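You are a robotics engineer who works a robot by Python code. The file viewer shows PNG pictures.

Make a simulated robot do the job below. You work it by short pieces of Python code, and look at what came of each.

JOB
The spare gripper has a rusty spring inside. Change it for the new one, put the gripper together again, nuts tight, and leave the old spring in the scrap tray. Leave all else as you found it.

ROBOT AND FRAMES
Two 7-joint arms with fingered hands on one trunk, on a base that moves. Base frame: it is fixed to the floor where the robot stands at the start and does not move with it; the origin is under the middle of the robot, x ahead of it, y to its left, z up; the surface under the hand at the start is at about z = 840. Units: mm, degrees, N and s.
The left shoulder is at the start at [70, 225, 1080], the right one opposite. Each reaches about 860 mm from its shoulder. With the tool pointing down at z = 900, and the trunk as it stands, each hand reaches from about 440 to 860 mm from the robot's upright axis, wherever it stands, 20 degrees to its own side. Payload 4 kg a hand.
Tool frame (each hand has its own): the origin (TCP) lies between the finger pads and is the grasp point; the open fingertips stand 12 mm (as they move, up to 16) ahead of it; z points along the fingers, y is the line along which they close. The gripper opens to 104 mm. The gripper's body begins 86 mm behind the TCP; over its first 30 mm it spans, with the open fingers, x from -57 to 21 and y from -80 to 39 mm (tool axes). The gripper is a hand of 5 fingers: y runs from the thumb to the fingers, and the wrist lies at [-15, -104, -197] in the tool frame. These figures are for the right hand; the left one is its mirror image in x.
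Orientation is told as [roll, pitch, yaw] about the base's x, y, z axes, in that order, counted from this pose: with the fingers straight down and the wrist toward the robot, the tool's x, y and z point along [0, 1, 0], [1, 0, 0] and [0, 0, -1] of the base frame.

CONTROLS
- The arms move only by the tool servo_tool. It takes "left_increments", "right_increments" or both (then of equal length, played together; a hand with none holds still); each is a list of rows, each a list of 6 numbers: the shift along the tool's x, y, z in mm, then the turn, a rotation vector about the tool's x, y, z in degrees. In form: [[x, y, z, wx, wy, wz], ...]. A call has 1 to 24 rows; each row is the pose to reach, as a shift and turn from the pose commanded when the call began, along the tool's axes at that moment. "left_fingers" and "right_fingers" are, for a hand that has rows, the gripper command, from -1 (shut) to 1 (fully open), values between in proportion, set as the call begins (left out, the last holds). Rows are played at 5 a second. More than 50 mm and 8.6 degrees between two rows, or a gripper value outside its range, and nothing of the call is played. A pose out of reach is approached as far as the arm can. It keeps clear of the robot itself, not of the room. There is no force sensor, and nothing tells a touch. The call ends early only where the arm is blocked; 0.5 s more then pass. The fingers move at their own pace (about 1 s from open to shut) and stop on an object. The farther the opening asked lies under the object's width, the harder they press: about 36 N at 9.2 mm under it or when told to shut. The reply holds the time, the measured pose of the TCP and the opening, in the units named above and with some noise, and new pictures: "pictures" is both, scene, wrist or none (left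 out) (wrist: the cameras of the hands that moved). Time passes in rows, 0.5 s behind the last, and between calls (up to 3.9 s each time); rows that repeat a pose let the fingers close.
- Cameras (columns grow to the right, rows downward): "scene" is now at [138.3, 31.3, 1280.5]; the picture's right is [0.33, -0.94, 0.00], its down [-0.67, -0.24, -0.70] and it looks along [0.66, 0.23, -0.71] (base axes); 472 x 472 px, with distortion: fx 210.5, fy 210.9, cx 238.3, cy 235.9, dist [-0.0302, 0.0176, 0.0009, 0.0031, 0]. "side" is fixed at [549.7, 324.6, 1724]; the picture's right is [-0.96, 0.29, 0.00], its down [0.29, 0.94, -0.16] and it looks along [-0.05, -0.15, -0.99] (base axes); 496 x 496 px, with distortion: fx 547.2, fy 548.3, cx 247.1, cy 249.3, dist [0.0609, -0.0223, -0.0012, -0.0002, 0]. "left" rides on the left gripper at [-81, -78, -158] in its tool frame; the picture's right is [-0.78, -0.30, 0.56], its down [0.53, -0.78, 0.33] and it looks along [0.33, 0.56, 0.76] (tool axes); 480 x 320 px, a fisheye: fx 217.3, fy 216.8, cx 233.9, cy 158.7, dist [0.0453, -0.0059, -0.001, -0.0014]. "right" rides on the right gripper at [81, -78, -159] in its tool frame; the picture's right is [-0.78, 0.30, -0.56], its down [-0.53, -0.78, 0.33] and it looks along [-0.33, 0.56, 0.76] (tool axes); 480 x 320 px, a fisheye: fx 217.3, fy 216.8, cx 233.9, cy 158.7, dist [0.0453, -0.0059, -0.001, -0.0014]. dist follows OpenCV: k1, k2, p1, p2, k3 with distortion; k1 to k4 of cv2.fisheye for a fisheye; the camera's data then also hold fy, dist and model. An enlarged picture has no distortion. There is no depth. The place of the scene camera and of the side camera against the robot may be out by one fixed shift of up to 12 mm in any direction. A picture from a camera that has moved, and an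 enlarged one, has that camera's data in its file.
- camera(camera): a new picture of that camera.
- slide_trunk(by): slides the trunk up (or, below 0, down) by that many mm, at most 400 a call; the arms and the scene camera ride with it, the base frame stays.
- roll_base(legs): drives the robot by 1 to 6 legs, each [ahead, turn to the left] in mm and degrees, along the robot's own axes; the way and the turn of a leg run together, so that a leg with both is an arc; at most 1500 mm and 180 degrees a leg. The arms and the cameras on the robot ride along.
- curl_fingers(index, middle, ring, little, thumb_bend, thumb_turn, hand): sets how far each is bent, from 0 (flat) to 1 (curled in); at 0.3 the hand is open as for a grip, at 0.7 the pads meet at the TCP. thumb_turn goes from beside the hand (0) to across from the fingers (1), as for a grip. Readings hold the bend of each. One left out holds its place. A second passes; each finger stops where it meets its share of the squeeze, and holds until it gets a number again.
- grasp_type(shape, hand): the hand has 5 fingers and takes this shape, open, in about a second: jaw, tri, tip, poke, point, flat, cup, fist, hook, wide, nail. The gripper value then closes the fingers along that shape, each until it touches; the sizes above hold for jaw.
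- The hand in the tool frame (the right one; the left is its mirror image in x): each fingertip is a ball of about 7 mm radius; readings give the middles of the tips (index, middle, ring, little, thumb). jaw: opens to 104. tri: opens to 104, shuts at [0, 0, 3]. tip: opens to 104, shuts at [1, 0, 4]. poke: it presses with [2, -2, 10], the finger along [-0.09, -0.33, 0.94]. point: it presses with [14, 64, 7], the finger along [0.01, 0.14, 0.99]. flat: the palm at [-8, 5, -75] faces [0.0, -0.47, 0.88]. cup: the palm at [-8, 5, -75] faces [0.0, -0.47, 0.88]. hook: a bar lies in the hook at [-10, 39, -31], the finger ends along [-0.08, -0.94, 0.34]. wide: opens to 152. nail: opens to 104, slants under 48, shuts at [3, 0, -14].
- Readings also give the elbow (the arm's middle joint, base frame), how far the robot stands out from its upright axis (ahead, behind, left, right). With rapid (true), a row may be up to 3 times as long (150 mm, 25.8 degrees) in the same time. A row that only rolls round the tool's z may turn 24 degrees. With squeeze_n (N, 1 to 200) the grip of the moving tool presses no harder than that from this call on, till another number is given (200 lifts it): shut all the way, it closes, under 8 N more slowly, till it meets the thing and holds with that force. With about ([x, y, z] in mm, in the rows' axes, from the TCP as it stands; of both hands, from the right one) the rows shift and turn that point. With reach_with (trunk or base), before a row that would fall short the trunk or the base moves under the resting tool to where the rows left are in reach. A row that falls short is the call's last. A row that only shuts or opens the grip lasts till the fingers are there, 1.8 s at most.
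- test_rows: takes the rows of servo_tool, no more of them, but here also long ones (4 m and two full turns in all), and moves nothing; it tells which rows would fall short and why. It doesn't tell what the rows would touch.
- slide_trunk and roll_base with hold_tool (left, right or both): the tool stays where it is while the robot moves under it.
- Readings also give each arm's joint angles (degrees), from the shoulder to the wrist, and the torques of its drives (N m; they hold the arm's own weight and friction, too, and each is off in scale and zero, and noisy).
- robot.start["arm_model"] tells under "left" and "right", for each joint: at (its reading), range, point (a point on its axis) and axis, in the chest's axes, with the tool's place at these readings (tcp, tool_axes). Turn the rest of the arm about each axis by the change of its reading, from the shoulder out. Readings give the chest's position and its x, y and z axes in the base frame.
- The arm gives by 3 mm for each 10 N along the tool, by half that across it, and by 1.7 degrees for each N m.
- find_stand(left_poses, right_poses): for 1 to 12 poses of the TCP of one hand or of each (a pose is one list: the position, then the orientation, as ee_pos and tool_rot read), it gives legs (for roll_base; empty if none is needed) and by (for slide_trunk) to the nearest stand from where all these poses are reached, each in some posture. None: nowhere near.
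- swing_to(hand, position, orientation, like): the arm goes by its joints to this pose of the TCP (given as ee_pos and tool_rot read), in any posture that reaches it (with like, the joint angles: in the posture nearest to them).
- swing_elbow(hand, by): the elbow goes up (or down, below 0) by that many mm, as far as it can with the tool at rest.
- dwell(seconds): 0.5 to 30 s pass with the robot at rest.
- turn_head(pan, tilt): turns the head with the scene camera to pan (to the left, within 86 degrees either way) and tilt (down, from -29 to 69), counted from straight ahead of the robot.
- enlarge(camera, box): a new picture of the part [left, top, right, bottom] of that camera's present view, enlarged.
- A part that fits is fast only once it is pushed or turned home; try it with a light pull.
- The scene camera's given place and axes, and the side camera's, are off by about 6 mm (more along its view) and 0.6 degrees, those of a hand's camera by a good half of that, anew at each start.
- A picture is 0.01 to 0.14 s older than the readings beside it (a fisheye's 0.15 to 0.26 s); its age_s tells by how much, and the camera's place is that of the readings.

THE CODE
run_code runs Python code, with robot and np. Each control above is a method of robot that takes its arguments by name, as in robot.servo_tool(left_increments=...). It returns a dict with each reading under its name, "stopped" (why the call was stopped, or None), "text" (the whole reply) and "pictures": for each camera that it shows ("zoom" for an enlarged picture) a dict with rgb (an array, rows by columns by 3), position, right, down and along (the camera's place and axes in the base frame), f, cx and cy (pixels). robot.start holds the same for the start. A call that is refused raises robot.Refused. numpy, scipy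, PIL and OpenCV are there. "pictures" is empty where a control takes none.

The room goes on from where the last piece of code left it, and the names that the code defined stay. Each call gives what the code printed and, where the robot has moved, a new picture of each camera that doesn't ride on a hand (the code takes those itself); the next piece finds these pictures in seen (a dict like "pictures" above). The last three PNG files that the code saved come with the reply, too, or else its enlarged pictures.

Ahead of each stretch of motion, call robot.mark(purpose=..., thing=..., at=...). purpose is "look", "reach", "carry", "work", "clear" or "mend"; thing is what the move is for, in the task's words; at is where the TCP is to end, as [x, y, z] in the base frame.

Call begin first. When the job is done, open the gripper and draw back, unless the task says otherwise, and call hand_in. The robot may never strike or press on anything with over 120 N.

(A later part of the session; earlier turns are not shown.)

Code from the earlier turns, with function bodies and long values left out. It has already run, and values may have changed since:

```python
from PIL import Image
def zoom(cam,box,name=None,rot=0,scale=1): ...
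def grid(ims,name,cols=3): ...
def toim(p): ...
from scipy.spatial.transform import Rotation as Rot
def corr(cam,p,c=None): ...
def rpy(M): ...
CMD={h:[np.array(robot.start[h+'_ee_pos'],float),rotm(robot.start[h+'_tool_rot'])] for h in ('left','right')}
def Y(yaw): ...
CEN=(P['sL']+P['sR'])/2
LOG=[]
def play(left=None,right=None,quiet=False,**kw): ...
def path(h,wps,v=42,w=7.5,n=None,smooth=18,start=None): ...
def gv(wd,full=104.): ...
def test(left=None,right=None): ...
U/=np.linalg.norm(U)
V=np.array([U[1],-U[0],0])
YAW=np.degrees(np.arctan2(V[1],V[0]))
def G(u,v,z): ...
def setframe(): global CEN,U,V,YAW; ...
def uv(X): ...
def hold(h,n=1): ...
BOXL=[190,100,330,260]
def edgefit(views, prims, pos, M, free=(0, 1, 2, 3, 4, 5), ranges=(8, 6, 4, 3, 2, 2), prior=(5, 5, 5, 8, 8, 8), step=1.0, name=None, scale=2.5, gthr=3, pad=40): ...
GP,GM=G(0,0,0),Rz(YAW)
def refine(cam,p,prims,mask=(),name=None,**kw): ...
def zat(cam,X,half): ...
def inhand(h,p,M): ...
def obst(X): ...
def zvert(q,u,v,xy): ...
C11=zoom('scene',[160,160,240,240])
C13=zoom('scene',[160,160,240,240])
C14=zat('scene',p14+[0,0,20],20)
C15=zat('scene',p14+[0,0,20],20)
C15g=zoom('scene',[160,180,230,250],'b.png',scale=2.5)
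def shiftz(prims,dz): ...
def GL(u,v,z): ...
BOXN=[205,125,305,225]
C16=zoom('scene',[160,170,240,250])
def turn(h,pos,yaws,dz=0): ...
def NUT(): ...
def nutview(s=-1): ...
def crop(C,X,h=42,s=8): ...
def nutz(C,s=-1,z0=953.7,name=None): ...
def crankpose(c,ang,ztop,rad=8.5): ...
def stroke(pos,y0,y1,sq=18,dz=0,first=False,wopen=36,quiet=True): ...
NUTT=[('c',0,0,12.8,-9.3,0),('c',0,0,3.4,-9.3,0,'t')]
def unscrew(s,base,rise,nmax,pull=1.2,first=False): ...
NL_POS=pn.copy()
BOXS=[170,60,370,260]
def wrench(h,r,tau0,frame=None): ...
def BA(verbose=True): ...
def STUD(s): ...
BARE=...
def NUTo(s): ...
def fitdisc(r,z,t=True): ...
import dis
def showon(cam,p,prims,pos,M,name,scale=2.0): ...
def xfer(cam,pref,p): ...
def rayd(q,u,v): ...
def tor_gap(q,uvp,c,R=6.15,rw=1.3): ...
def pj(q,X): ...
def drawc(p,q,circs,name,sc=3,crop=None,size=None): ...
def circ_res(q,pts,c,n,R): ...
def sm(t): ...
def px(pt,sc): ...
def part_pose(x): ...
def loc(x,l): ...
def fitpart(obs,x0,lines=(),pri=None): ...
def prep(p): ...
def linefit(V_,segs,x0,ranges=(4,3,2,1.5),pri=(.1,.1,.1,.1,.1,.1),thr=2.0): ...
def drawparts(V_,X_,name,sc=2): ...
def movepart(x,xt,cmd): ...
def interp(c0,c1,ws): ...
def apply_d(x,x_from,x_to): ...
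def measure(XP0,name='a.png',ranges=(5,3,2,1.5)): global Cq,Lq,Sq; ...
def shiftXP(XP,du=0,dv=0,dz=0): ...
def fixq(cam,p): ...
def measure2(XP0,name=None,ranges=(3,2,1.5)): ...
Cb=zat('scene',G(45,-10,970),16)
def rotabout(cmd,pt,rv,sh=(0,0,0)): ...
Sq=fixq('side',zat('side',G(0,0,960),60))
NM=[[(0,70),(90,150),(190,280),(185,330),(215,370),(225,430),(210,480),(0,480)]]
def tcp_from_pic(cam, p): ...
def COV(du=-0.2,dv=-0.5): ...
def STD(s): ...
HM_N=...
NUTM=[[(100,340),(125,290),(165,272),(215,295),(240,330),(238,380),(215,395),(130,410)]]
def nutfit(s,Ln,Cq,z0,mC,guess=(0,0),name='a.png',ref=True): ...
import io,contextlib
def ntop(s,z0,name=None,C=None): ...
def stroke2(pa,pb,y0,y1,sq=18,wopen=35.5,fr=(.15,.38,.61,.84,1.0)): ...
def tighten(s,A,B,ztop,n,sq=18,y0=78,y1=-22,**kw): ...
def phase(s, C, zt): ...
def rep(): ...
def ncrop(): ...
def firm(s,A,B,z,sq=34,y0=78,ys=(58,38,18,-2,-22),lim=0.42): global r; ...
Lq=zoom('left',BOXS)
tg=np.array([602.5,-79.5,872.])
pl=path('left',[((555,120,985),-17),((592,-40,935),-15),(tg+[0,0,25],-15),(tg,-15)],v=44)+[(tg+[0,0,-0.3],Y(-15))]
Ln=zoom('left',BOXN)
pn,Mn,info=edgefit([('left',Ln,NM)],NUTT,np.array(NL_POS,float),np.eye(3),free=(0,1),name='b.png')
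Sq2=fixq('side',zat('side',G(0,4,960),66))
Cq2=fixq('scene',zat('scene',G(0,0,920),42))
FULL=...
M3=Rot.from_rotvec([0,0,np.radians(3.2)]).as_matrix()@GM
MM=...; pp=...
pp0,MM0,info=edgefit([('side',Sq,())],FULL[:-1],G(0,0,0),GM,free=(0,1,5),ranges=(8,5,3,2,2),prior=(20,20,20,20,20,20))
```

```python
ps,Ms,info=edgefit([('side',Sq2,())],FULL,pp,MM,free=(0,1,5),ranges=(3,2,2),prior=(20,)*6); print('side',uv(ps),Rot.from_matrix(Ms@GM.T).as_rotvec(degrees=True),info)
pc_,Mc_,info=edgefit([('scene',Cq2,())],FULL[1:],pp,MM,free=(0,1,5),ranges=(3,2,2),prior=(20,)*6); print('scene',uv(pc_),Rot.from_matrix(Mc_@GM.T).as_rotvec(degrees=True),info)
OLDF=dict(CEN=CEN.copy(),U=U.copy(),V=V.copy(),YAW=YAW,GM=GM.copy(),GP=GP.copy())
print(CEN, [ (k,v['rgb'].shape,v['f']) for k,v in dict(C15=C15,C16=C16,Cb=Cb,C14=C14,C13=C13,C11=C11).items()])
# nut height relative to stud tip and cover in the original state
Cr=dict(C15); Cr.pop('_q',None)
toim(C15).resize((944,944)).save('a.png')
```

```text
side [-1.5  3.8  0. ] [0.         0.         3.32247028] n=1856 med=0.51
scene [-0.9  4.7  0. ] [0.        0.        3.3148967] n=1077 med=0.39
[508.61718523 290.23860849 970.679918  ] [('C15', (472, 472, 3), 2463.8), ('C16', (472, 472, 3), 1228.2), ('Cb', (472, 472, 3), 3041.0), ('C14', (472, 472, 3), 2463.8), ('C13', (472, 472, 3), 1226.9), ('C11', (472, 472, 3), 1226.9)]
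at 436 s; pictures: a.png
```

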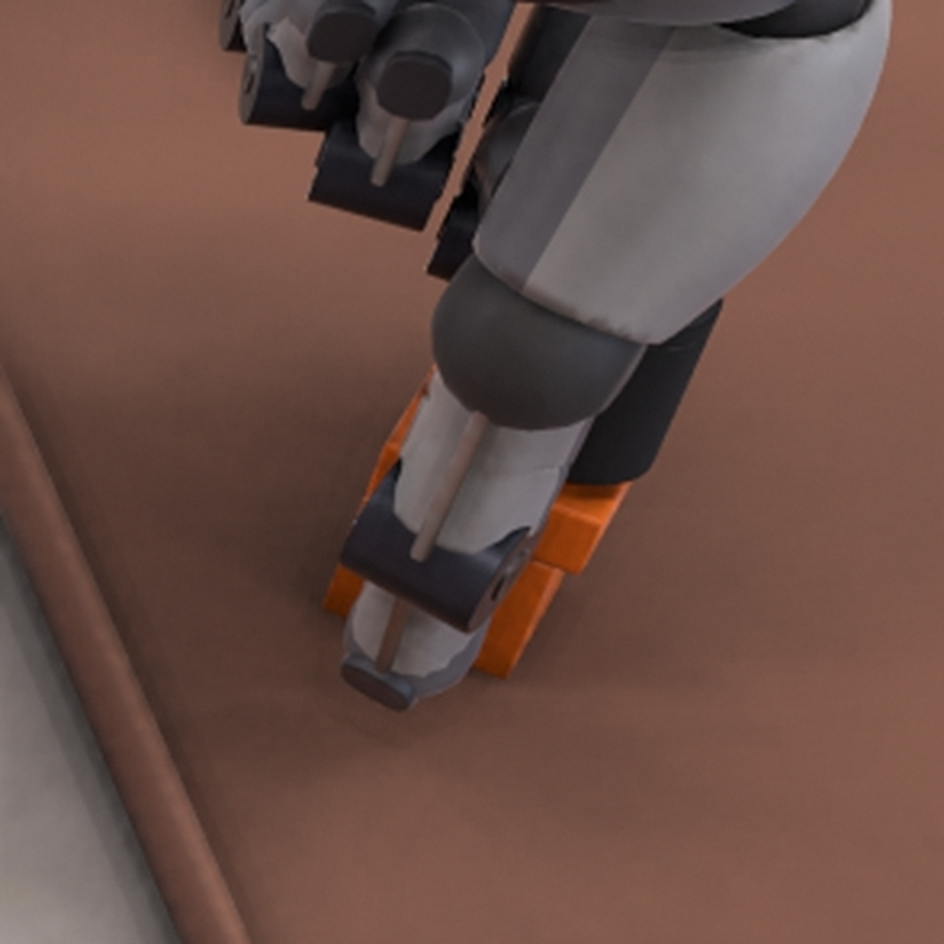

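```python
def nut_vs_stud(C,s,name,zt=966.4):
    C=dict(C); C.pop('_q',None); C['_q']=dict(corr('scene',C))
    with contextlib.redirect_stdout(io.StringIO()):
        refine('scene',C,FULL[1:-1],free=(0,1,2),prior=(1,)*6)
    p_,M_,i1=edgefit([('scene',C,())],[('c',0,0,12.6,-9.3,0)],G(s*52,0,zt),GM,free=(1,2),ranges=(4,3,2),name=name,scale=6)
    return uv(p_),i1
print(C15g['f'])
print('orig R',nut_vs_stud(C15g,-1,'a.png'),'orig L',nut_vs_stud(C15g,1,None))
def newframe(du,dv,dyaw):
    global CEN,U,V,YAW,GM,GP
    CEN=CEN+du*U+dv*V; Rz_=Rot.from_rotvec([0,0,np.radians(dyaw)]).as_matrix()
    U=Rz_@U; V=Rz_@V; YAW+=dyaw; GM=Rz_@GM; GP=np.r_[CEN[:2],0]
newframe(-1.0,4.6,3.3)
print(CEN,U,V,YAW,G(-52,0,966),G(52,0,966),uv(G(1,2,3)))
def fixq(cam,p):
    p.pop('_q',None); q=dict(corr(cam,p)); U0,V0=OLDF['U'],OLDF['V']
    sh={'side':(0.15,0.05,0),'scene':(0.15,-0.62,0.57)}[cam]
    q['position']=np.array(q['position'])-sh[0]*U0-sh[1]*V0-np.array([0,0,sh[2]]); p['_q']=q; return p
Cnow=zoom('scene',[155,170,235,250])
print('now R',nut_vs_stud(Cnow,-1,'b.png'))
```

```text
1403.8
orig R (array([-51.4,   0.3, 966.8]), 'n=29 med=0.32') orig L (array([ 54.2,   1.2, 965.8]), 'n=15 med=0.21')
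[513.16547449 291.45230732 970.679918  ] [-0.5076264  0.8615773  0.       ] [0.8615773 0.5076264 0.       ] 30.505854293648586 [539.56204722 246.65028785 966.        ] [486.76890175 336.25432678 966.        ] [1. 2. 3.]
now R (array([-52.2,  -0.1, 966.5]), 'n=134 med=0.26')
at 436 s; pictures: a.png, b.png
```

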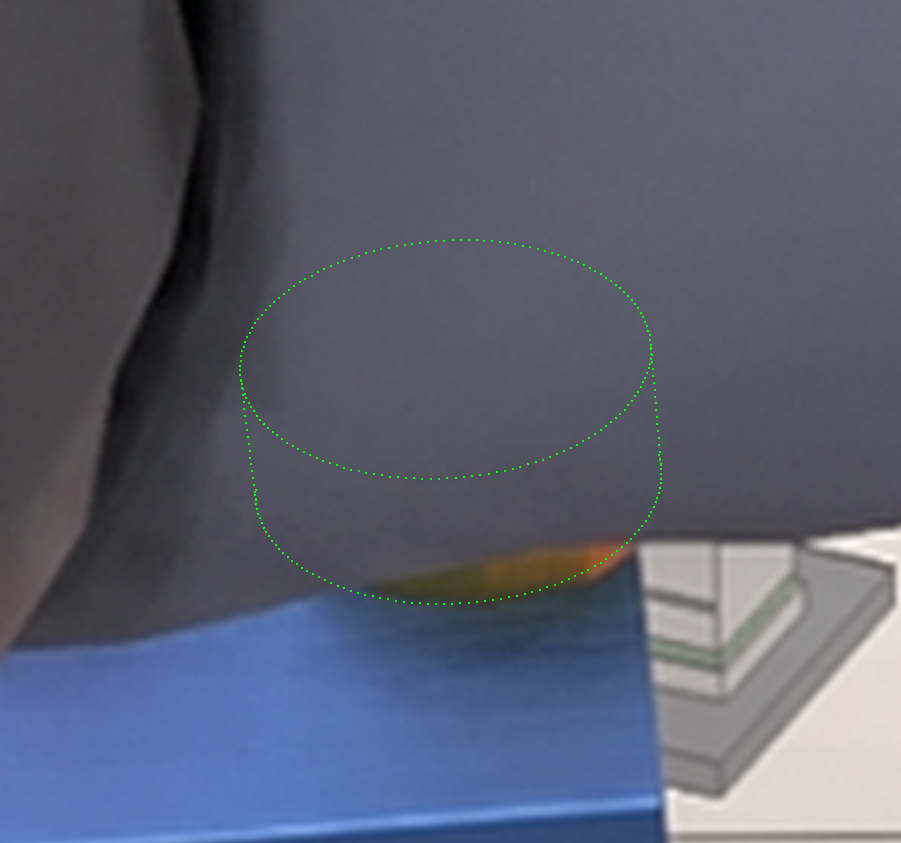

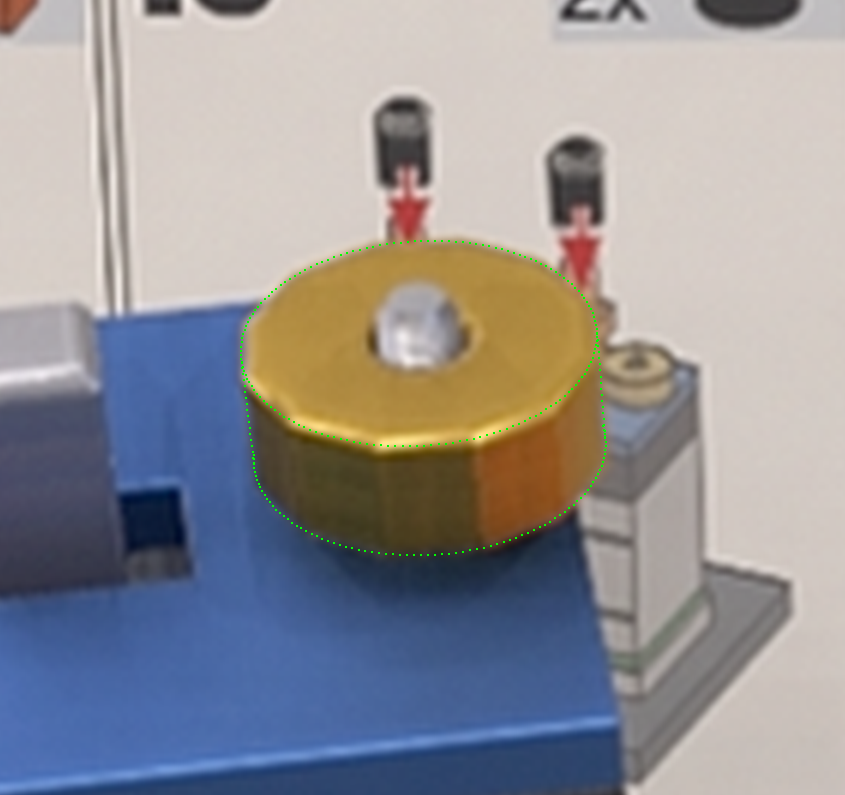

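```python
NEWF=dict(CEN=CEN.copy(),U=U.copy(),V=V.copy(),YAW=YAW,GM=GM.copy(),GP=GP.copy())
globals().update(OLDF)
ims=[]
for k in ('C1','C2','C3','C4','C6','C6b','C11','C13','C16'):
    C=globals()[k]
    try:
        a_=nut_vs_stud(C,-1,None); b_=nut_vs_stud(C,1,None)
        print(k,round(C['f']),a_,b_)
        q=corr('scene',{kk:v for kk,v in C.items() if kk!='_q'}); c=pj(q,G(-52,0,963)); h=22*C['f']/530
        ims.append(toim(C).resize((400,400),Image.BICUBIC,box=(max(0,c[0]-h),max(0,c[1]-h),min(471,c[0]+h),min(471,c[1]+h))))
    except Exception as ex: print(k,'ERR',ex)
globals().update(NEWF)
q=corr('scene',Cnow); c=pj(q,G(-52,0,963)); h=22*Cnow['f']/530
ims.append(toim(Cnow).resize((400,400),Image.BICUBIC,box=(c[0]-h,c[1]-h,c[0]+h,c[1]+h)))
grid(ims,'a.png',cols=4)
a,b=61.9,27.7
```

```text
C1 1364 (array([-52.1,  -0.1, 966.8]), 'n=141 med=0.47') (array([ 52.1,   0.1, 966.8]), 'n=127 med=0.25')
C2 419 (array([-52. ,  -0. , 966.4]), 'n=2 med=0.00') (array([ 52. ,   0. , 966.4]), 'n=2 med=0.00')
C2 ERR box can't be empty
C3 818 (array([-52.1,  -0. , 966.9]), 'n=140 med=0.29') (array([ 52.3,   0.1, 966.9]), 'n=130 med=0.25')
C4 1226 (array([-51.7,   0.2, 966.9]), 'n=141 med=0.44') (array([ 51.5,  -0.2, 967.4]), 'n=119 med=0.32')
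C6 1226 (array([-52.3,  -0.1, 966.8]), 'n=141 med=0.44') (array([ 52. ,   0. , 966.9]), 'n=139 med=0.25')
C6b 1226 (array([-52.3,  -0.1, 966.8]), 'n=141 med=0.45') (array([ 52. ,   0. , 966.9]), 'n=139 med=0.25')
C11 1227 (array([-52.3,  -0.2, 966.8]), 'n=140 med=0.46') (array([ 52. ,   0. , 966.8]), 'n=140 med=0.25')
C13 1227 (array([-52.3,  -0.2, 966.8]), 'n=141 med=0.46') (array([ 51.9,  -0. , 966.8]), 'n=139 med=0.25')
C16 1228 (array([-52.2,  -0.1, 966.8]), 'n=141 med=0.30') (array([ 52.1,   0.1, 966.8]), 'n=141 med=0.25')
at 436 s; pictures: a.png
```

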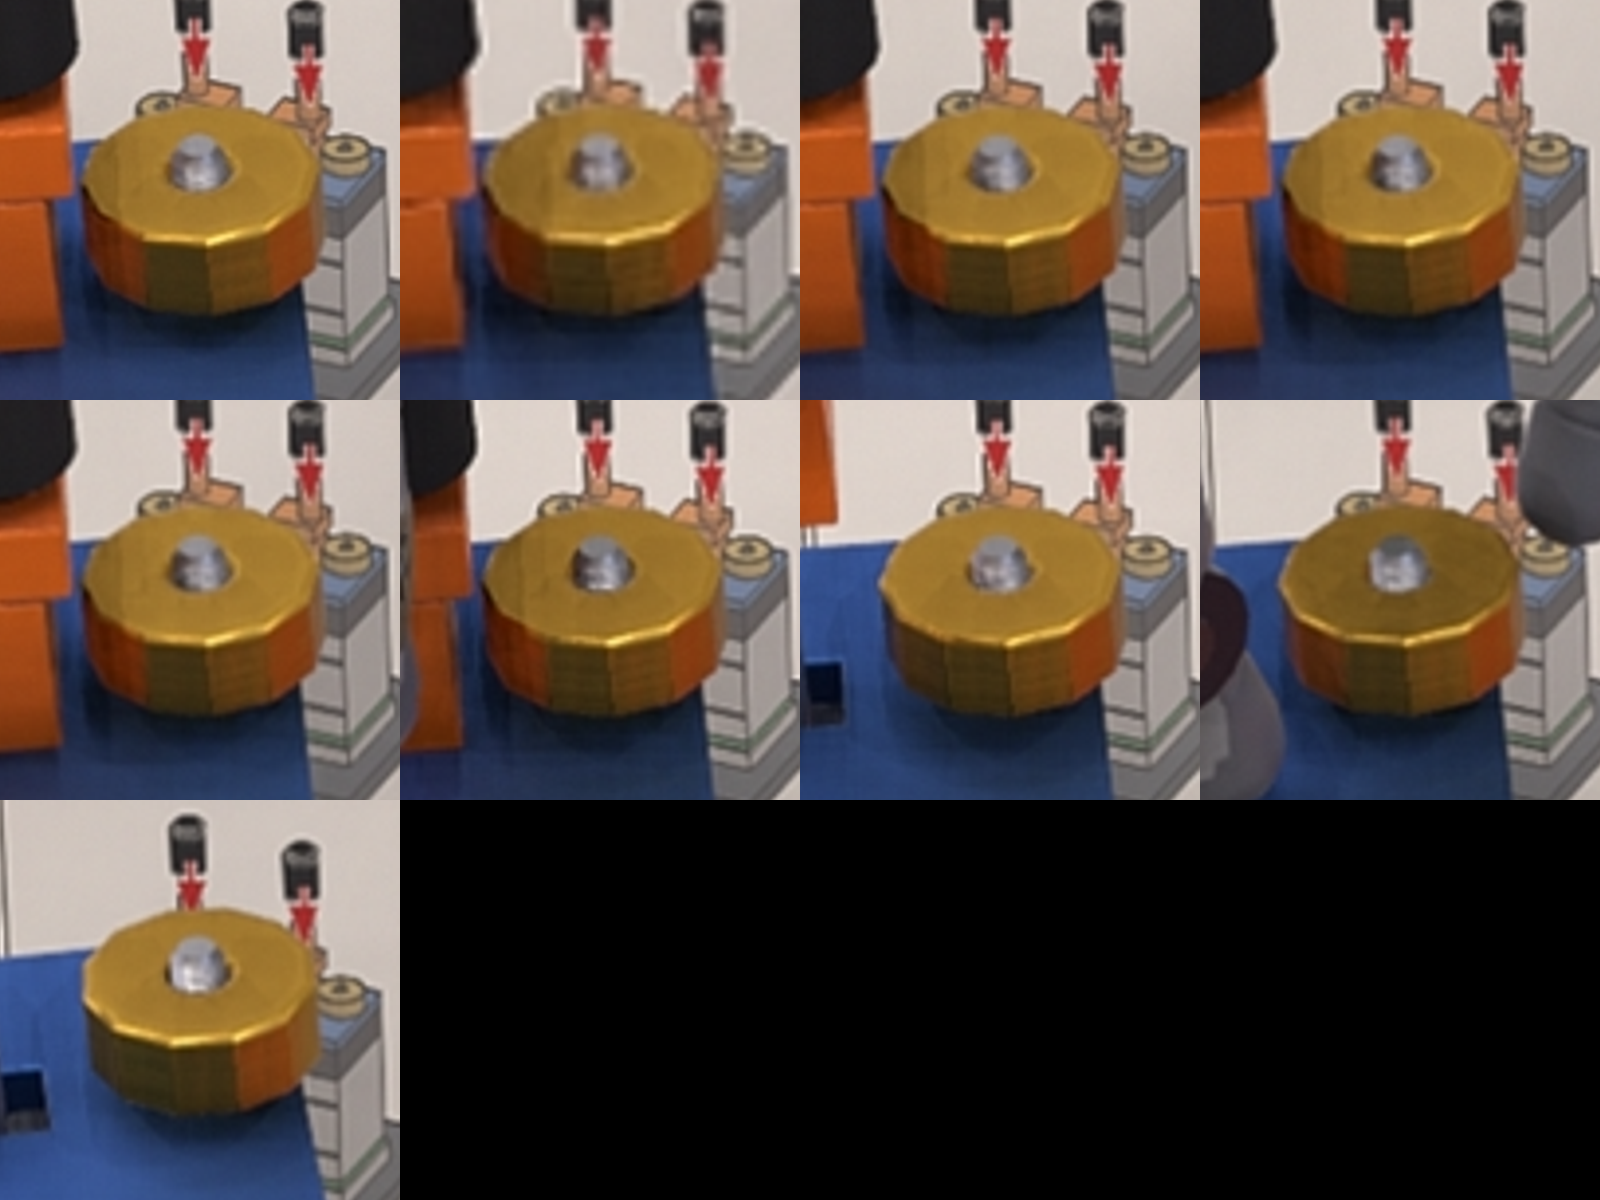

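```python
tg=np.array([602.5,-77.8,857.9])
r=play(left=[(tg+[0,0,9],Y(-15)),(tg+[0,0,3],Y(-15)),(tg+[0,0,0.2],Y(-15)),(tg,Y(-15))])
Ln=zoom('left',BOXN)
pn,Mn,info=edgefit([('left',Ln,NM)],NUTT,np.array(NL_POS,float),np.eye(3),free=(0,1),name='a.png')
print(pn,info,inhand('left',pn,Mn)[0])
```

```text
t=437.1 left pos [602.2 -77.7 856.5] rot [0.2, 0.0, -14.9] dpos [-0.3  0.1 -1.4] drot [ 0.2 -0.1  0.1] w 35.6 stopped None
   tips [[0.4, 24.8, 4.6], [9.1, -3.1, -48.0], [24.9, -7.0, -55.0], [36.4, -8.4, -61.3], [0.3, -26.1, 3.2]] q [104.8, 4.5, -114.7, 82.2, 70.5, -53.8, 75.0] tau [18.11, 1.47, 6.65, -2.37, -0.64, 0.32, 0.02]
[600.82735717 -79.70823097 858.5       ] n=131 med=0.78 [-2.28666258 -0.81010716 -2.00799418]
at 437 s; pictures: scene, side, a.png
```

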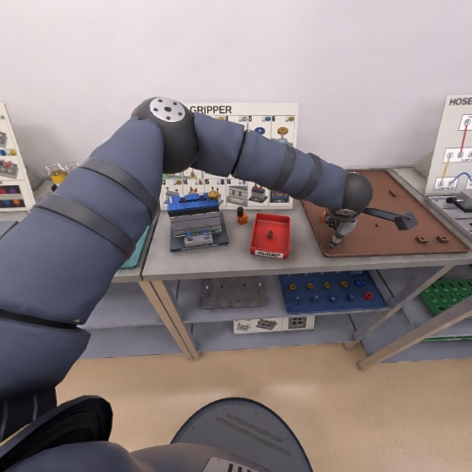

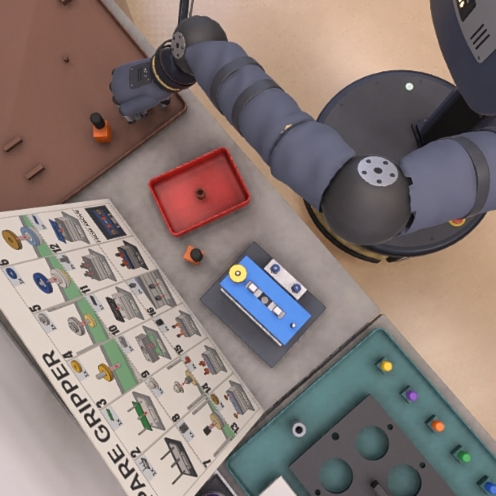

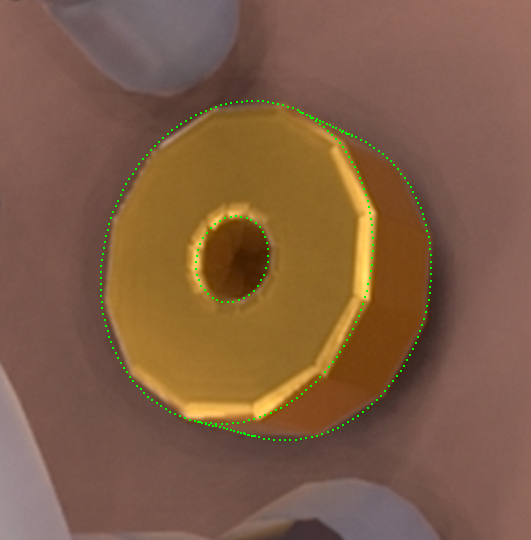

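```python
r=play(left=hold('left',3),left_fingers=-1,squeeze_n=14)
Ln0=zoom('left',BOXN)
p0=CMD['left'][0].copy(); tg=np.array([487.0,337.2,987.5])
YS=81.3
robot.mark(purpose='carry',thing='left nut',at=[487.0,337.2,971])
pl=[(p0+[0,0,5],Y(-15))]+path('left',[(p0+[0,0,15],-15),(p0+[-4,8,75],-10),((560,60,985),14),((520,200,1010),48),((491,325,1005),78),(tg,YS)],v=42)[1:]+[(tg+[0,0,-0.3],Y(YS))]
for p_,M_ in pl: print(p_.round(0),np.round(rpy(M_),1))
print(test(left=pl)[:200] if isinstance(test(left=pl),str) else '')
```

```text
t=439.0 left pos [602.1 -77.7 856.4] rot [0.2, 0.0, -14.9] dpos [-0.4  0.1 -1.5] drot [ 0.2 -0.1  0.1] w 19.9 stopped None
   tips [[-1.4, 16.0, 4.4], [8.8, -3.1, -57.2], [23.9, -6.3, -64.0], [36.0, -6.9, -69.1], [0.0, -18.0, 3.1]] q [104.8, 4.5, -114.7, 82.2, 70.6, -53.8, 75.0] tau [18.57, 1.45, 6.99, -2.58, -0.61, 0.25, 0.04]
[602. -78. 863.] [  0.   0. -15.]
[602. -76. 901.] [  0.    0.  -13.7]
[596. -64. 941.] [ 0.   0.  -8.1]
[585. -28. 962.] [ 0.   0.  -1.2]
[574.  12. 974.] [0.  0.  5.4]
[562.  53. 983.] [ 0.   0.  12.5]
[552.  88. 992.] [ 0.   0.  20.3]
[ 542.  120. 1000.] [ 0.  0. 28.]
[ 533.  151. 1006.] [ 0.   0.  35.7]
[ 525.  181. 1009.] [ 0.   0.  43.5]
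[ 517.  213. 1010.] [ 0.   0.  51.2]
[ 509.  246. 1010.] [ 0.   0.  58.9]
[ 502.  279. 1009.] [ 0.   0.  66.6]
[ 495.  311. 1006.] [ 0.   0.  74.4]
[489. 332. 997.] [ 0.   0.  79.9]
[487. 337. 988.] [ 0.   0.  81.3]
[487. 337. 987.] [ 0.   0.  81.3]
17 every row is in reach
17 every row is in reach
every row is in reach
left fingertips at the last pose, as now bent (base frame): [[491.0, 352.0, 983.0], [478.0, 335.0, 1044.0], [462.0, 334.0, 1051.0], [450.0, 335.0, 1056.0], [484.0, 319.0, 984.0]]
at 439 s; pictures: scene, side, 867_zoom.png
```

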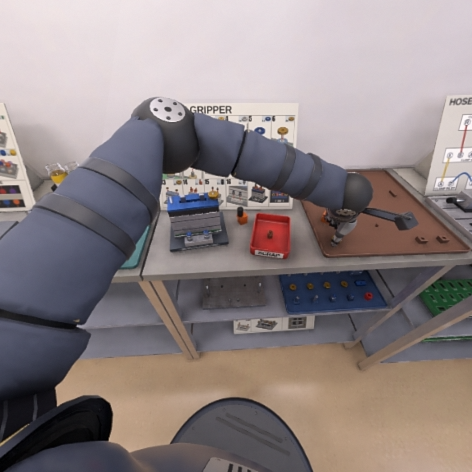

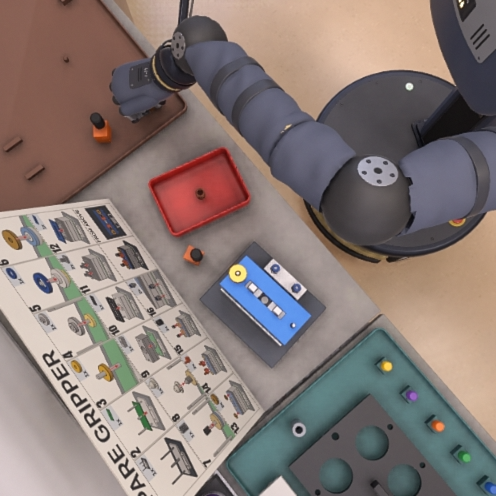

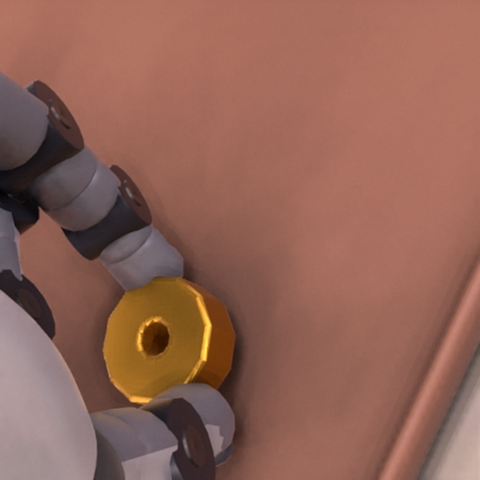

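```python
YS=77.5
pl=[(p_,Y(min(rpy(M_)[2],78)*YS/78 if rpy(M_)[2]>0 else rpy(M_)[2])) for p_,M_ in pl]
r=play(left=pl)
Ln=zoom('left',BOXN); Cq=fixq('scene',zat('scene',G(52,0,975),14))
grid([toim(Ln).resize((720,720)),toim(Cq).resize((720,720))],'c.png',cols=2)
refine('left',Ln,COV()+STD(1)+[('b',-5.3,4.7,17.5,29.5,953,969),('b',-5.3,4.7,-29.5,-17.5,953,969)],mask=HM_N+NUTM,free=(0,1,2),prior=(2,2,2,1,1,1),name='b.png')
```

```text
t=442.8 left pos [487.9 337.6 987.5] rot [0.2, -0.1, 77.3] dpos [0.9 0.4 0.3] drot [ 0.1  0.2 -0.2] w 19.6 stopped None
   tips [[0.4, 15.6, 3.1], [8.6, -2.2, -59.1], [24.7, -4.3, -65.9], [36.5, -4.4, -71.1], [-0.9, -18.4, 3.2]] q [136.0, 48.5, -129.2, 111.5, 87.2, -101.7, 127.2] tau [12.65, -5.05, 6.29, -2.39, -0.57, -0.53, 0.06]
refine left object seen shifted by (u,v,z) [-0.2  2.2  1.9] rot [0. 0. 0.] n=223 med=0.26
at 443 s; pictures: scene, side, c.png, b.png
```

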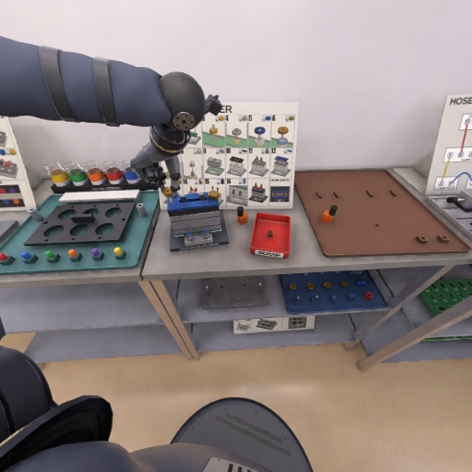

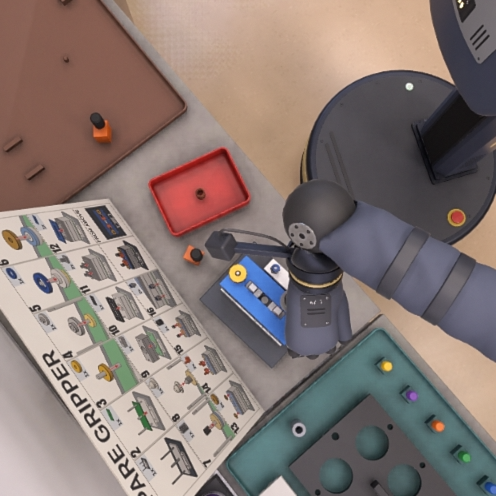

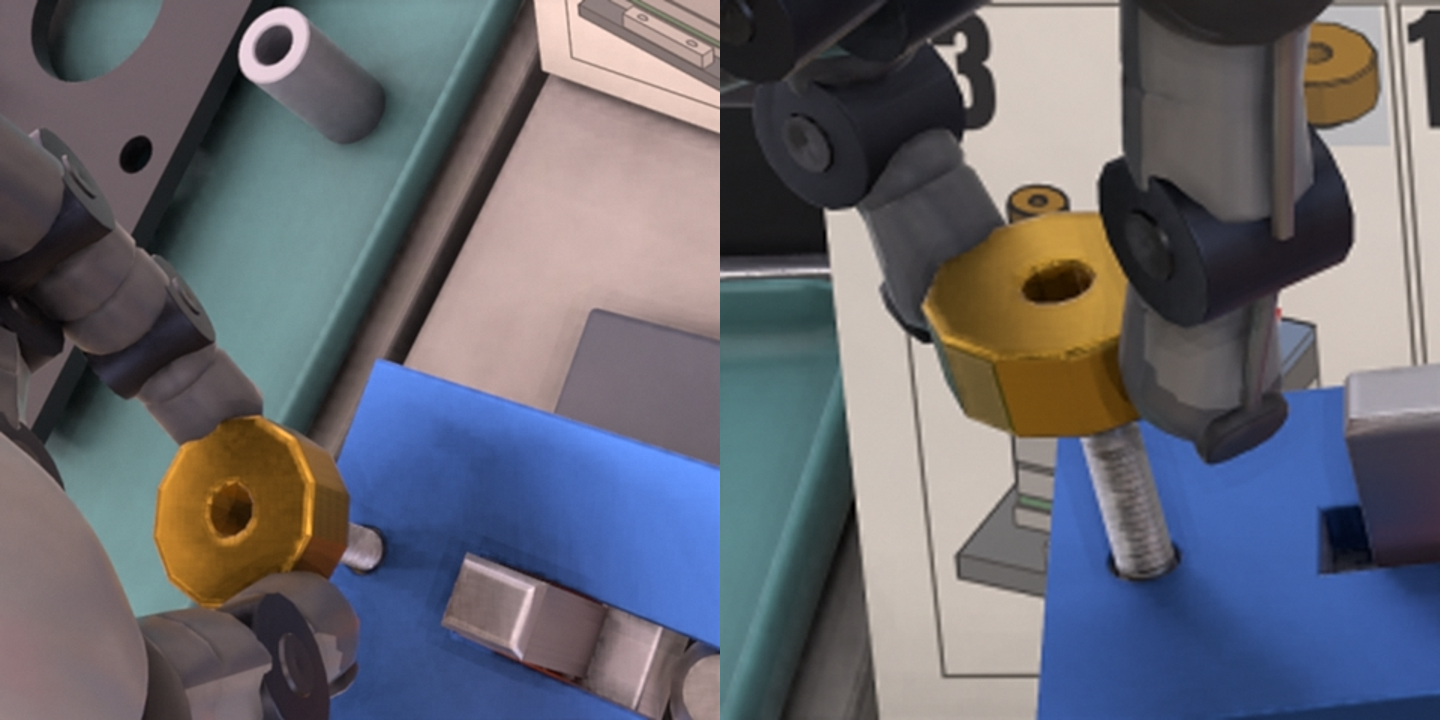

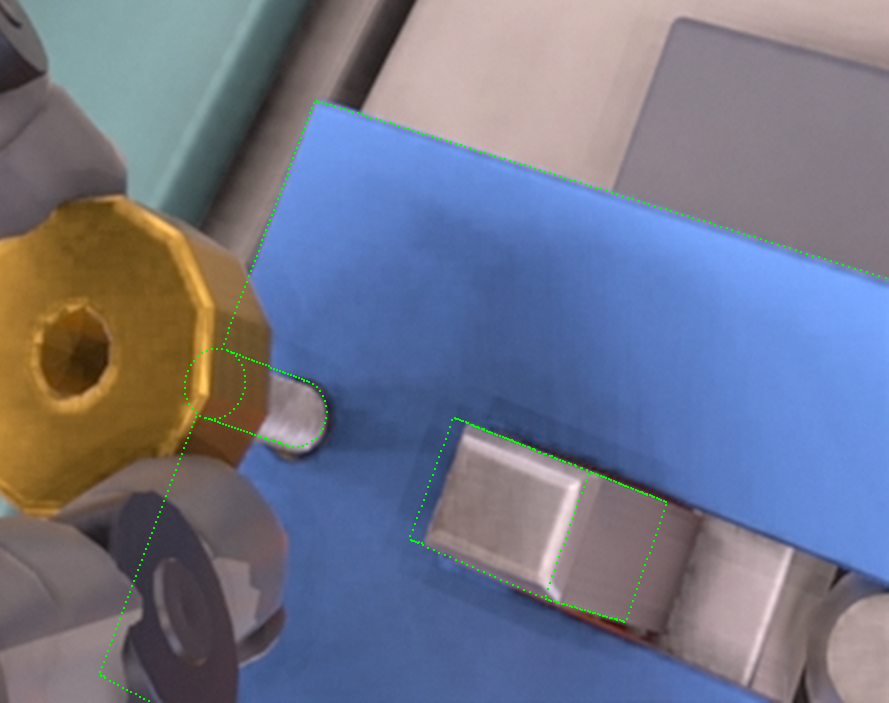

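```python
s=472/720
mCL=[[(x*s,y*s) for x,y in [(375,180),(400,140),(640,140),(640,470),(480,470),(415,430),(395,380),(400,290),(378,240)]],[(x*s,y*s) for x,y in [(130,180),(240,120),(290,215),(215,270),(195,300),(205,345),(160,330)]]]
M0n=Rot.from_rotvec(np.radians(-6)*np.array([np.cos(np.radians(77.5)),np.sin(np.radians(77.5)),0])).as_matrix()@GM
pn,Mn,info=edgefit([('left',Ln,HM_N),('scene',Cq,mCL)],NUTT,G(52,-1.5,988.5),M0n,free=(0,1,2,3,4),ranges=(10,8,6,4,3,2,2),name='a.png')
print('top',(uv(pn)-[52,0,0]).round(2),'bottom',(uv(pn-13*Mn[:,2])-[52,0,0]).round(2),'tilt',np.degrees(np.arccos(Mn[2,2])).round(1),info)
drawc(Cq,Cq['_q'],[(52,0,953,2.95,'red'),(52,0,962,2.95,'red'),(52,0,970,1.9,'red')],'c.png',sc=2)
```

```text
top [  0.6  -1.5 987.5] bottom [  0.1  -1.8 974.5] tilt 2.6 n=212 med=0.51
at 443 s; pictures: a.png, c.png
```

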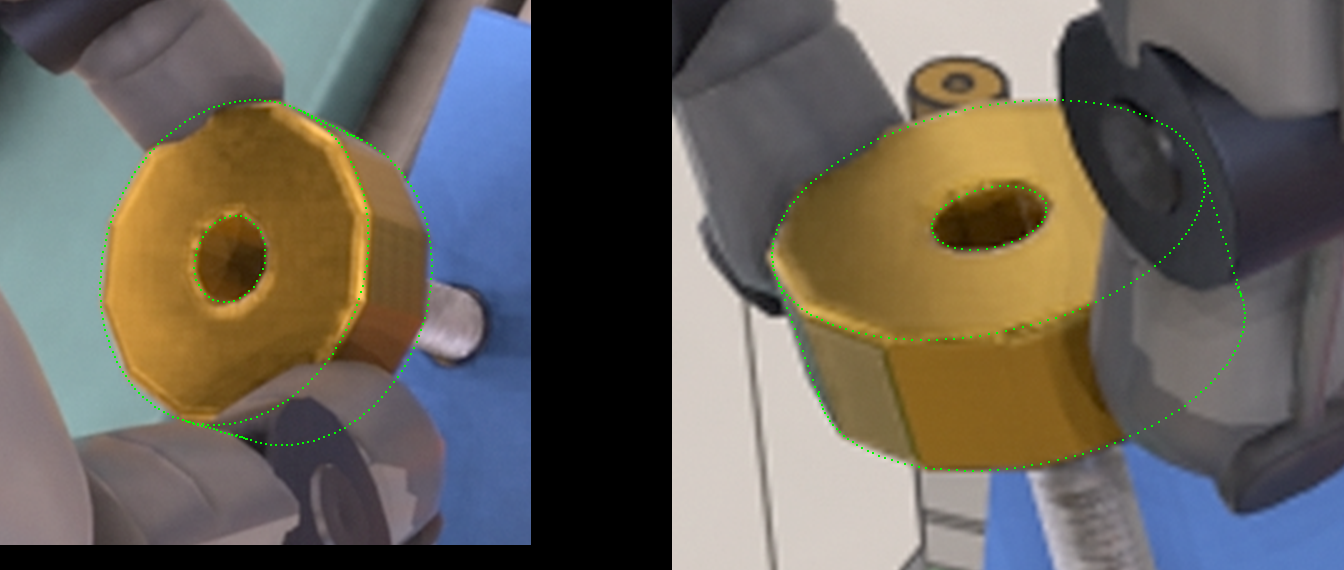

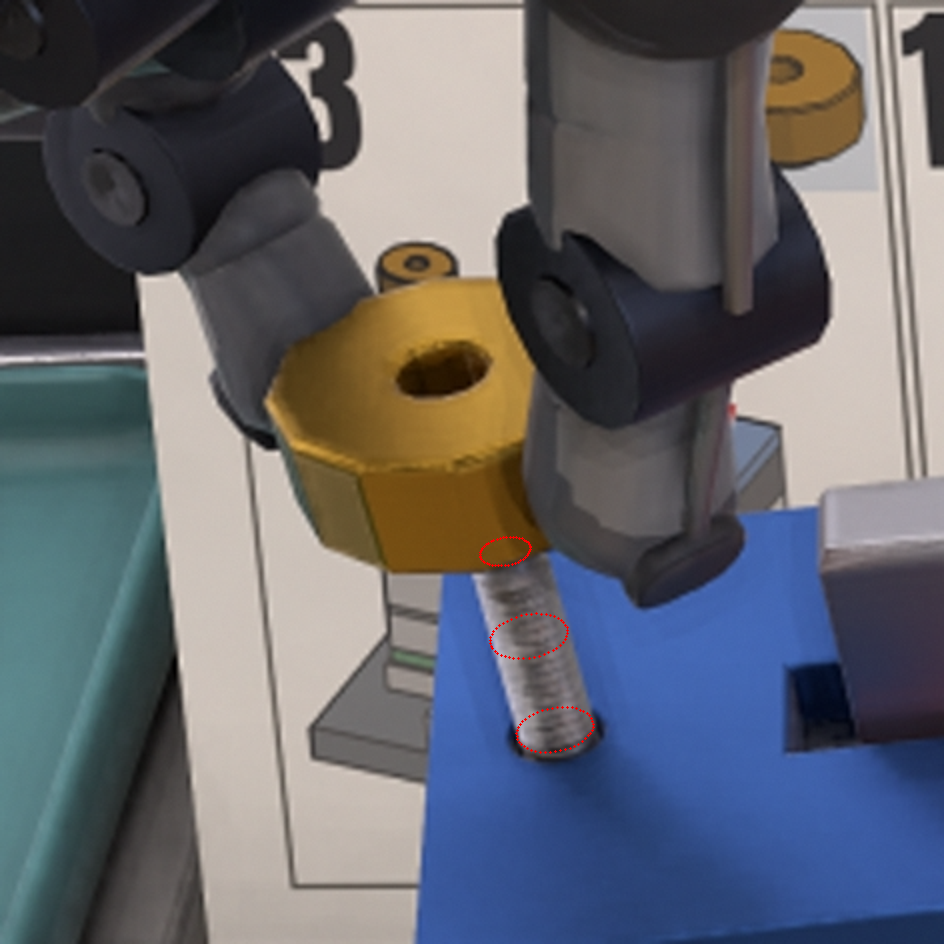

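```python
p0=CMD['left'][0]-0.2*U+1.5*V
r=play(left=[(p0+[0,0,dz],Y(YS)) for dz in (-0.7,-2.2,-4.5,-7,-9.5,-9.8)])
Ln=zoom('left',BOXN); Cq=fixq('scene',zat('scene',G(52,0,968),14))
grid([toim(Ln).resize((720,720)),toim(Cq).resize((720,720))],'c.png',cols=2)
```

```text
t=444.3 left pos [487.8 336.7 977.9] rot [0.2, -0.1, 77.3] dpos [-0.6 -1.1  0.5] drot [ 0.1  0.2 -0.2] w 19.5 stopped None
   tips [[0.4, 15.6, 3.1], [8.6, -2.2, -59.1], [24.7, -4.3, -65.9], [36.5, -4.4, -71.1], [0.1, -17.5, 3.4]] q [134.7, 48.3, -129.4, 111.6, 86.4, -101.0, 128.0] tau [12.36, -4.96, 6.28, -2.92, -0.67, -0.37, 0.07]
at 444 s; pictures: scene, side, c.png
```

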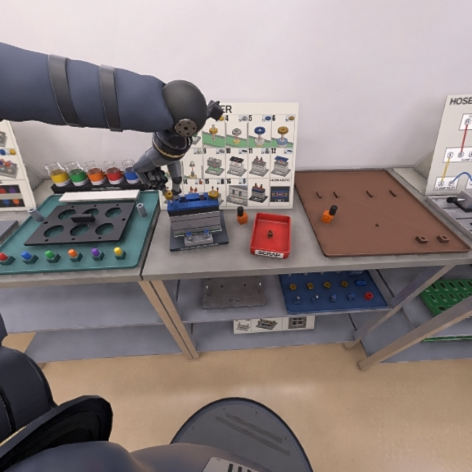

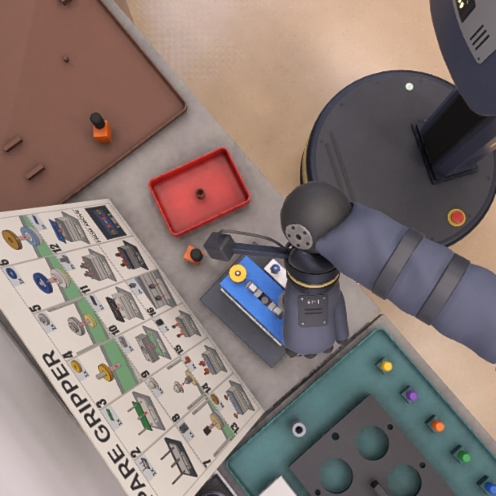

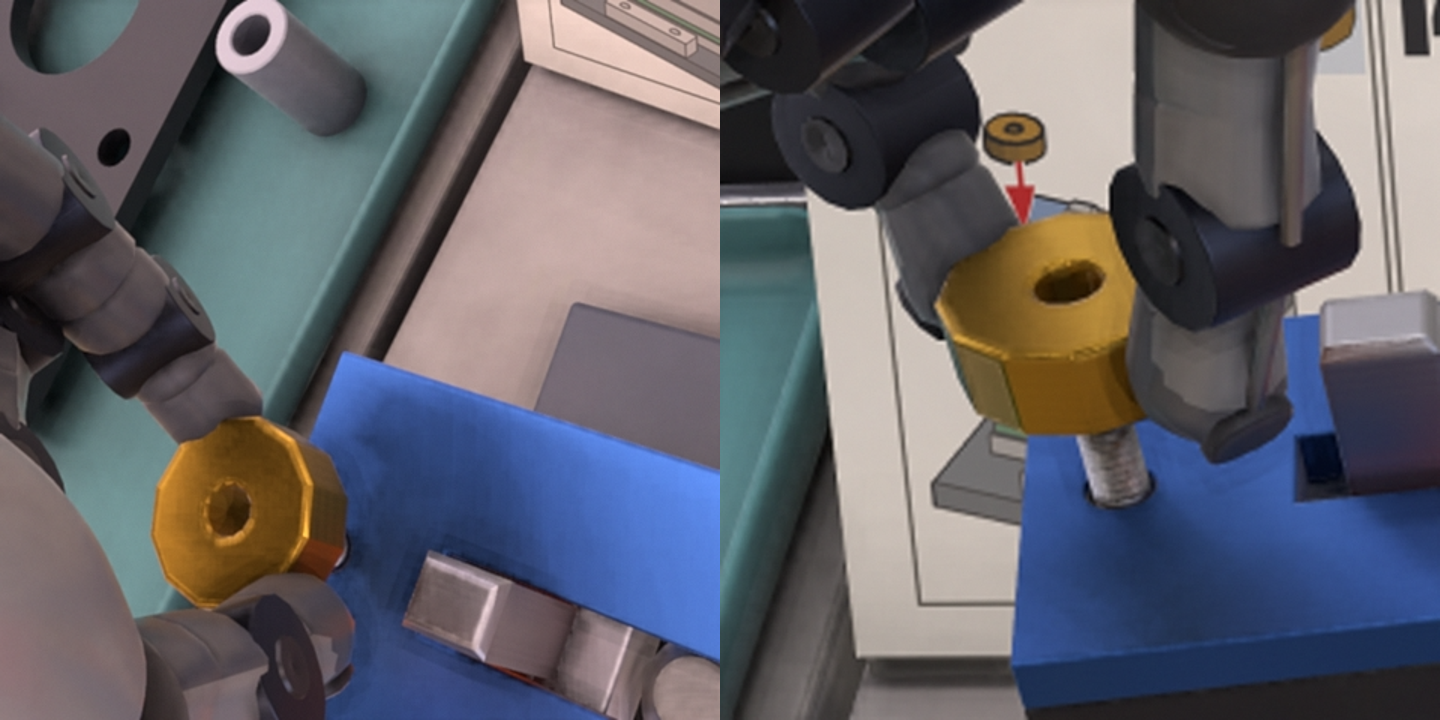

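```python
robot.mark(purpose='work',thing='left nut',at=[487.8,336,967])
p0=CMD['left'][0].copy()
r=play(left=[(np.r_[p0[:2],z],Y(YS)) for z in (974.5,972,970,969.6)],squeeze_n=18)
p1=np.array([488.3,334.8,969.2]); p0=CMD['left'][0].copy(); YE=-16.5
r=play(left=[(p0+(p1-p0)*f,Y(YS+(YE-YS)*f)) for f in (.12,.34,.57,.8,.96,1.0)])
z,C=ntop(1,970.4,'b.png'); print(z)
AL=(487.7,336.4); BL=(487.3,335.0)
if 969.8<z<970.9:
    zt,ims,r=tighten(1,AL,BL,z,3,y0=YS,y1=YE)
    grid([toim(C)]+ims,'a.png',cols=4)
```

```text
t=445.1 left pos [488.6 336.9 969.2] rot [0.1, -0.2, 77.2] dpos [ 0.2 -0.9 -0.4] drot [ 0.2  0.1 -0.3] w 18.1 stopped None
   tips [[0.4, 15.6, 3.1], [8.6, -2.2, -59.1], [24.7, -4.3, -65.9], [36.5, -4.4, -71.1], [0.1, -17.5, 3.4]] q [133.9, 48.5, -129.6, 112.0, 85.8, -100.4, 128.6] tau [12.89, -4.85, 5.96, -2.98, -0.82, -0.5, 0.02]
t=446.7 left pos [488.9 335.8 968.6] rot [0.3, -0.4, -16.6] dpos [ 0.6  1.  -0.6] drot [ 0.2 -0.5 -0.1] w 17.4 stopped None
   tips [[0.4, 15.6, 3.1], [7.8, -2.0, -59.2], [24.7, -4.3, -65.9], [36.5, -4.4, -71.1], [0.1, -17.5, 3.4]] q [132.2, 79.7, -119.8, 117.5, 87.9, -62.3, 22.5] tau [8.53, -8.03, 8.22, -1.3, 0.08, 1.77, 0.09]
970.22
0 t 451.5 pos [486.9, 336.7, 969.2] yaw -16.5 w 20.5 [-7.1, 15.6, 3.7] [3.8, -17.6, 2.5] tau7 0.19 nut top 969.91 None
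1 t 456.5 pos [487.3, 333.5, 969.7] yaw -16.5 w 17.2 [-0.4, 15.0, 3.8] [-2.6, -17.9, 2.0] tau7 -0.06 nut top 969.68 None
2 t 461.5 pos [486.8, 334.0, 969.7] yaw -16.5 w 18.9 [0.1, 16.0, 4.3] [-3.4, -16.3, 2.5] tau7 0.04 nut top 969.47 None
at 461 s; pictures: scene, side, b.png, a.png
```

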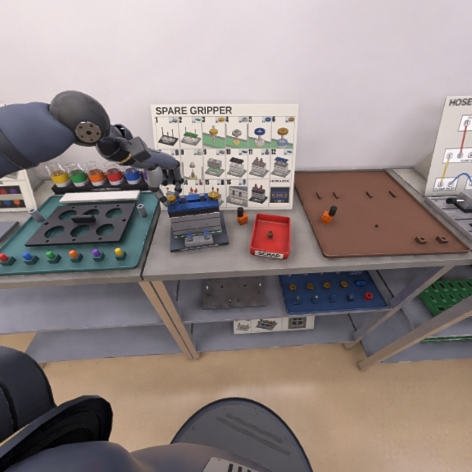

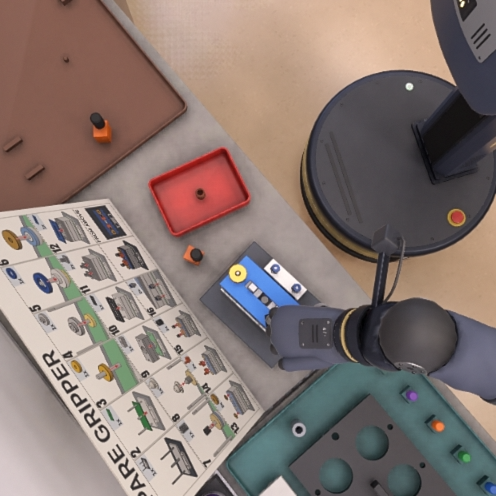

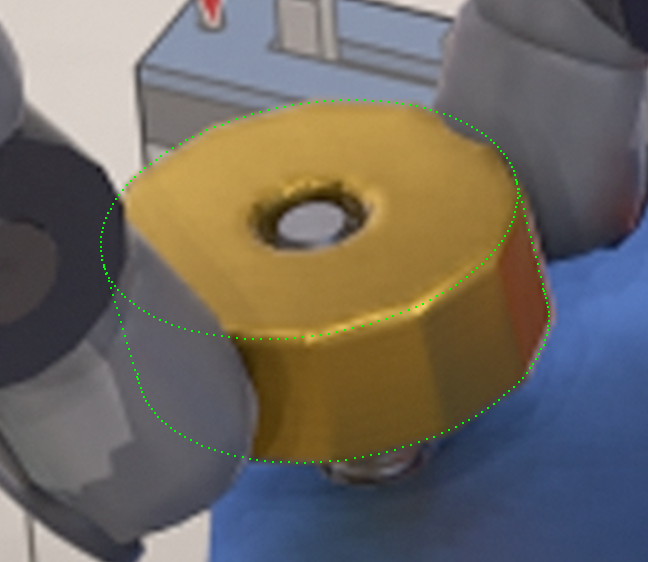

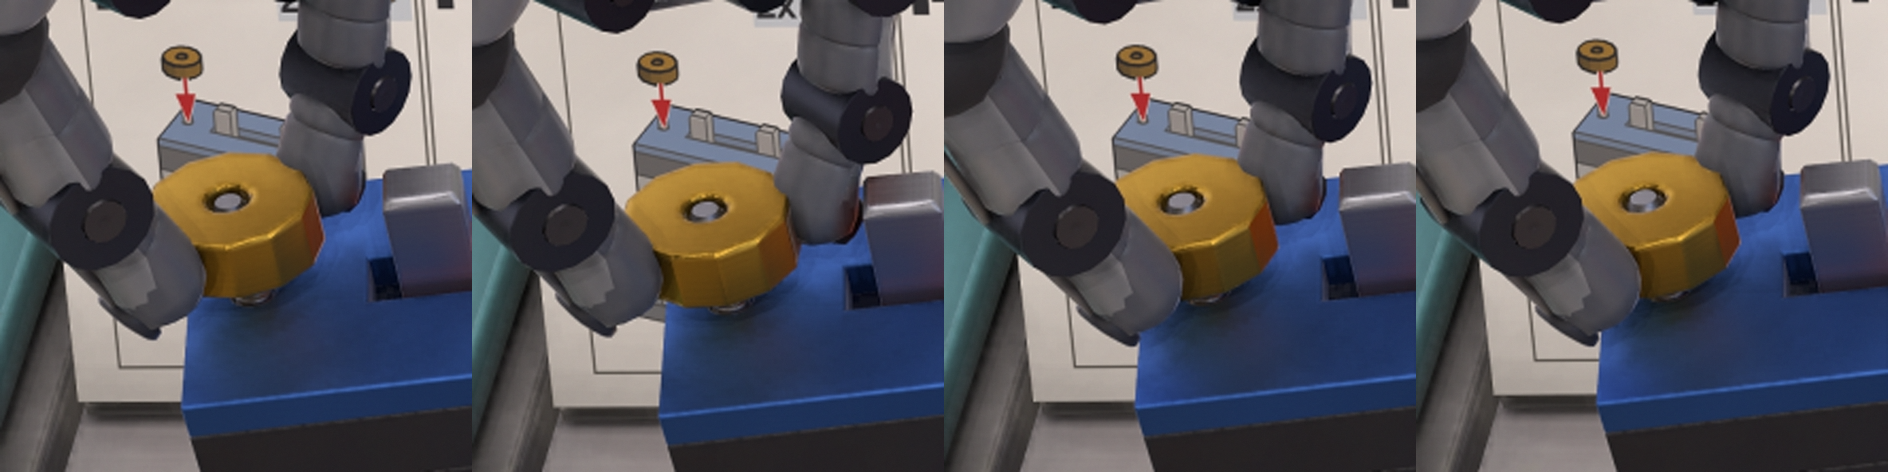

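```python
for e in LOG:
    e=e[0]
    if e['time_s']>445:
        t=e['left_fingertips']
        print(e['time_s'],e['left_ee_pos'],e['left_tool_rot'],e['left_grip_width'],t[0],t[4],e['left_joint torques'][5:])
Ln=zoom('left',BOXN)
pn,Mn,info=edgefit([('left',Ln,HM_N)],NUTT,G(52,0,969.5)+np.array([1,0,1.5]),np.eye(3),free=(0,1),name='a.png')
print(pn,info,inhand('left',pn,Mn)[0])
```

```text
445.1 [488.6, 336.9, 969.2] [0.1, -0.2, 77.2] 18.1 [0.4, 15.6, 3.1] [0.1, -17.5, 3.4] [-0.5, 0.02]
446.7 [488.9, 335.8, 968.6] [0.3, -0.4, -16.6] 17.4 [0.4, 15.6, 3.1] [0.1, -17.5, 3.4] [1.77, 0.09]
449.2 [489.1, 335.5, 969.0] [0.0, -0.1, 77.4] 35.1 [-0.7, 25.2, 4.2] [-0.4, -26.3, 2.9] [-0.37, 0.05]
451.5 [486.9, 336.7, 969.2] [0.3, -0.3, -16.5] 20.5 [-7.1, 15.6, 3.7] [3.8, -17.6, 2.5] [1.75, 0.19]
454.0 [487.8, 337.5, 969.2] [-0.1, -0.3, 77.6] 37.5 [0.2, 25.0, 4.0] [0.4, -26.1, 2.6] [-0.51, 0.0]
456.5 [487.3, 333.5, 969.7] [0.1, -0.2, -16.5] 17.2 [-0.4, 15.0, 3.8] [-2.6, -17.9, 2.0] [0.59, -0.06]
459.0 [489.0, 335.3, 970.2] [-0.4, 0.0, 77.5] 36.8 [0.4, 25.3, 4.8] [-0.5, -26.0, 2.6] [-0.3, 0.0]
461.5 [486.8, 334.0, 969.7] [0.2, -0.2, -16.5] 18.9 [0.1, 16.0, 4.3] [-3.4, -16.3, 2.5] [0.93, 0.04]
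[488.01543455 336.33707517 971.        ] n=91 med=0.59 [ 2.59055181  0.50615221 -1.28920625]
at 461 s; pictures: a.png
```

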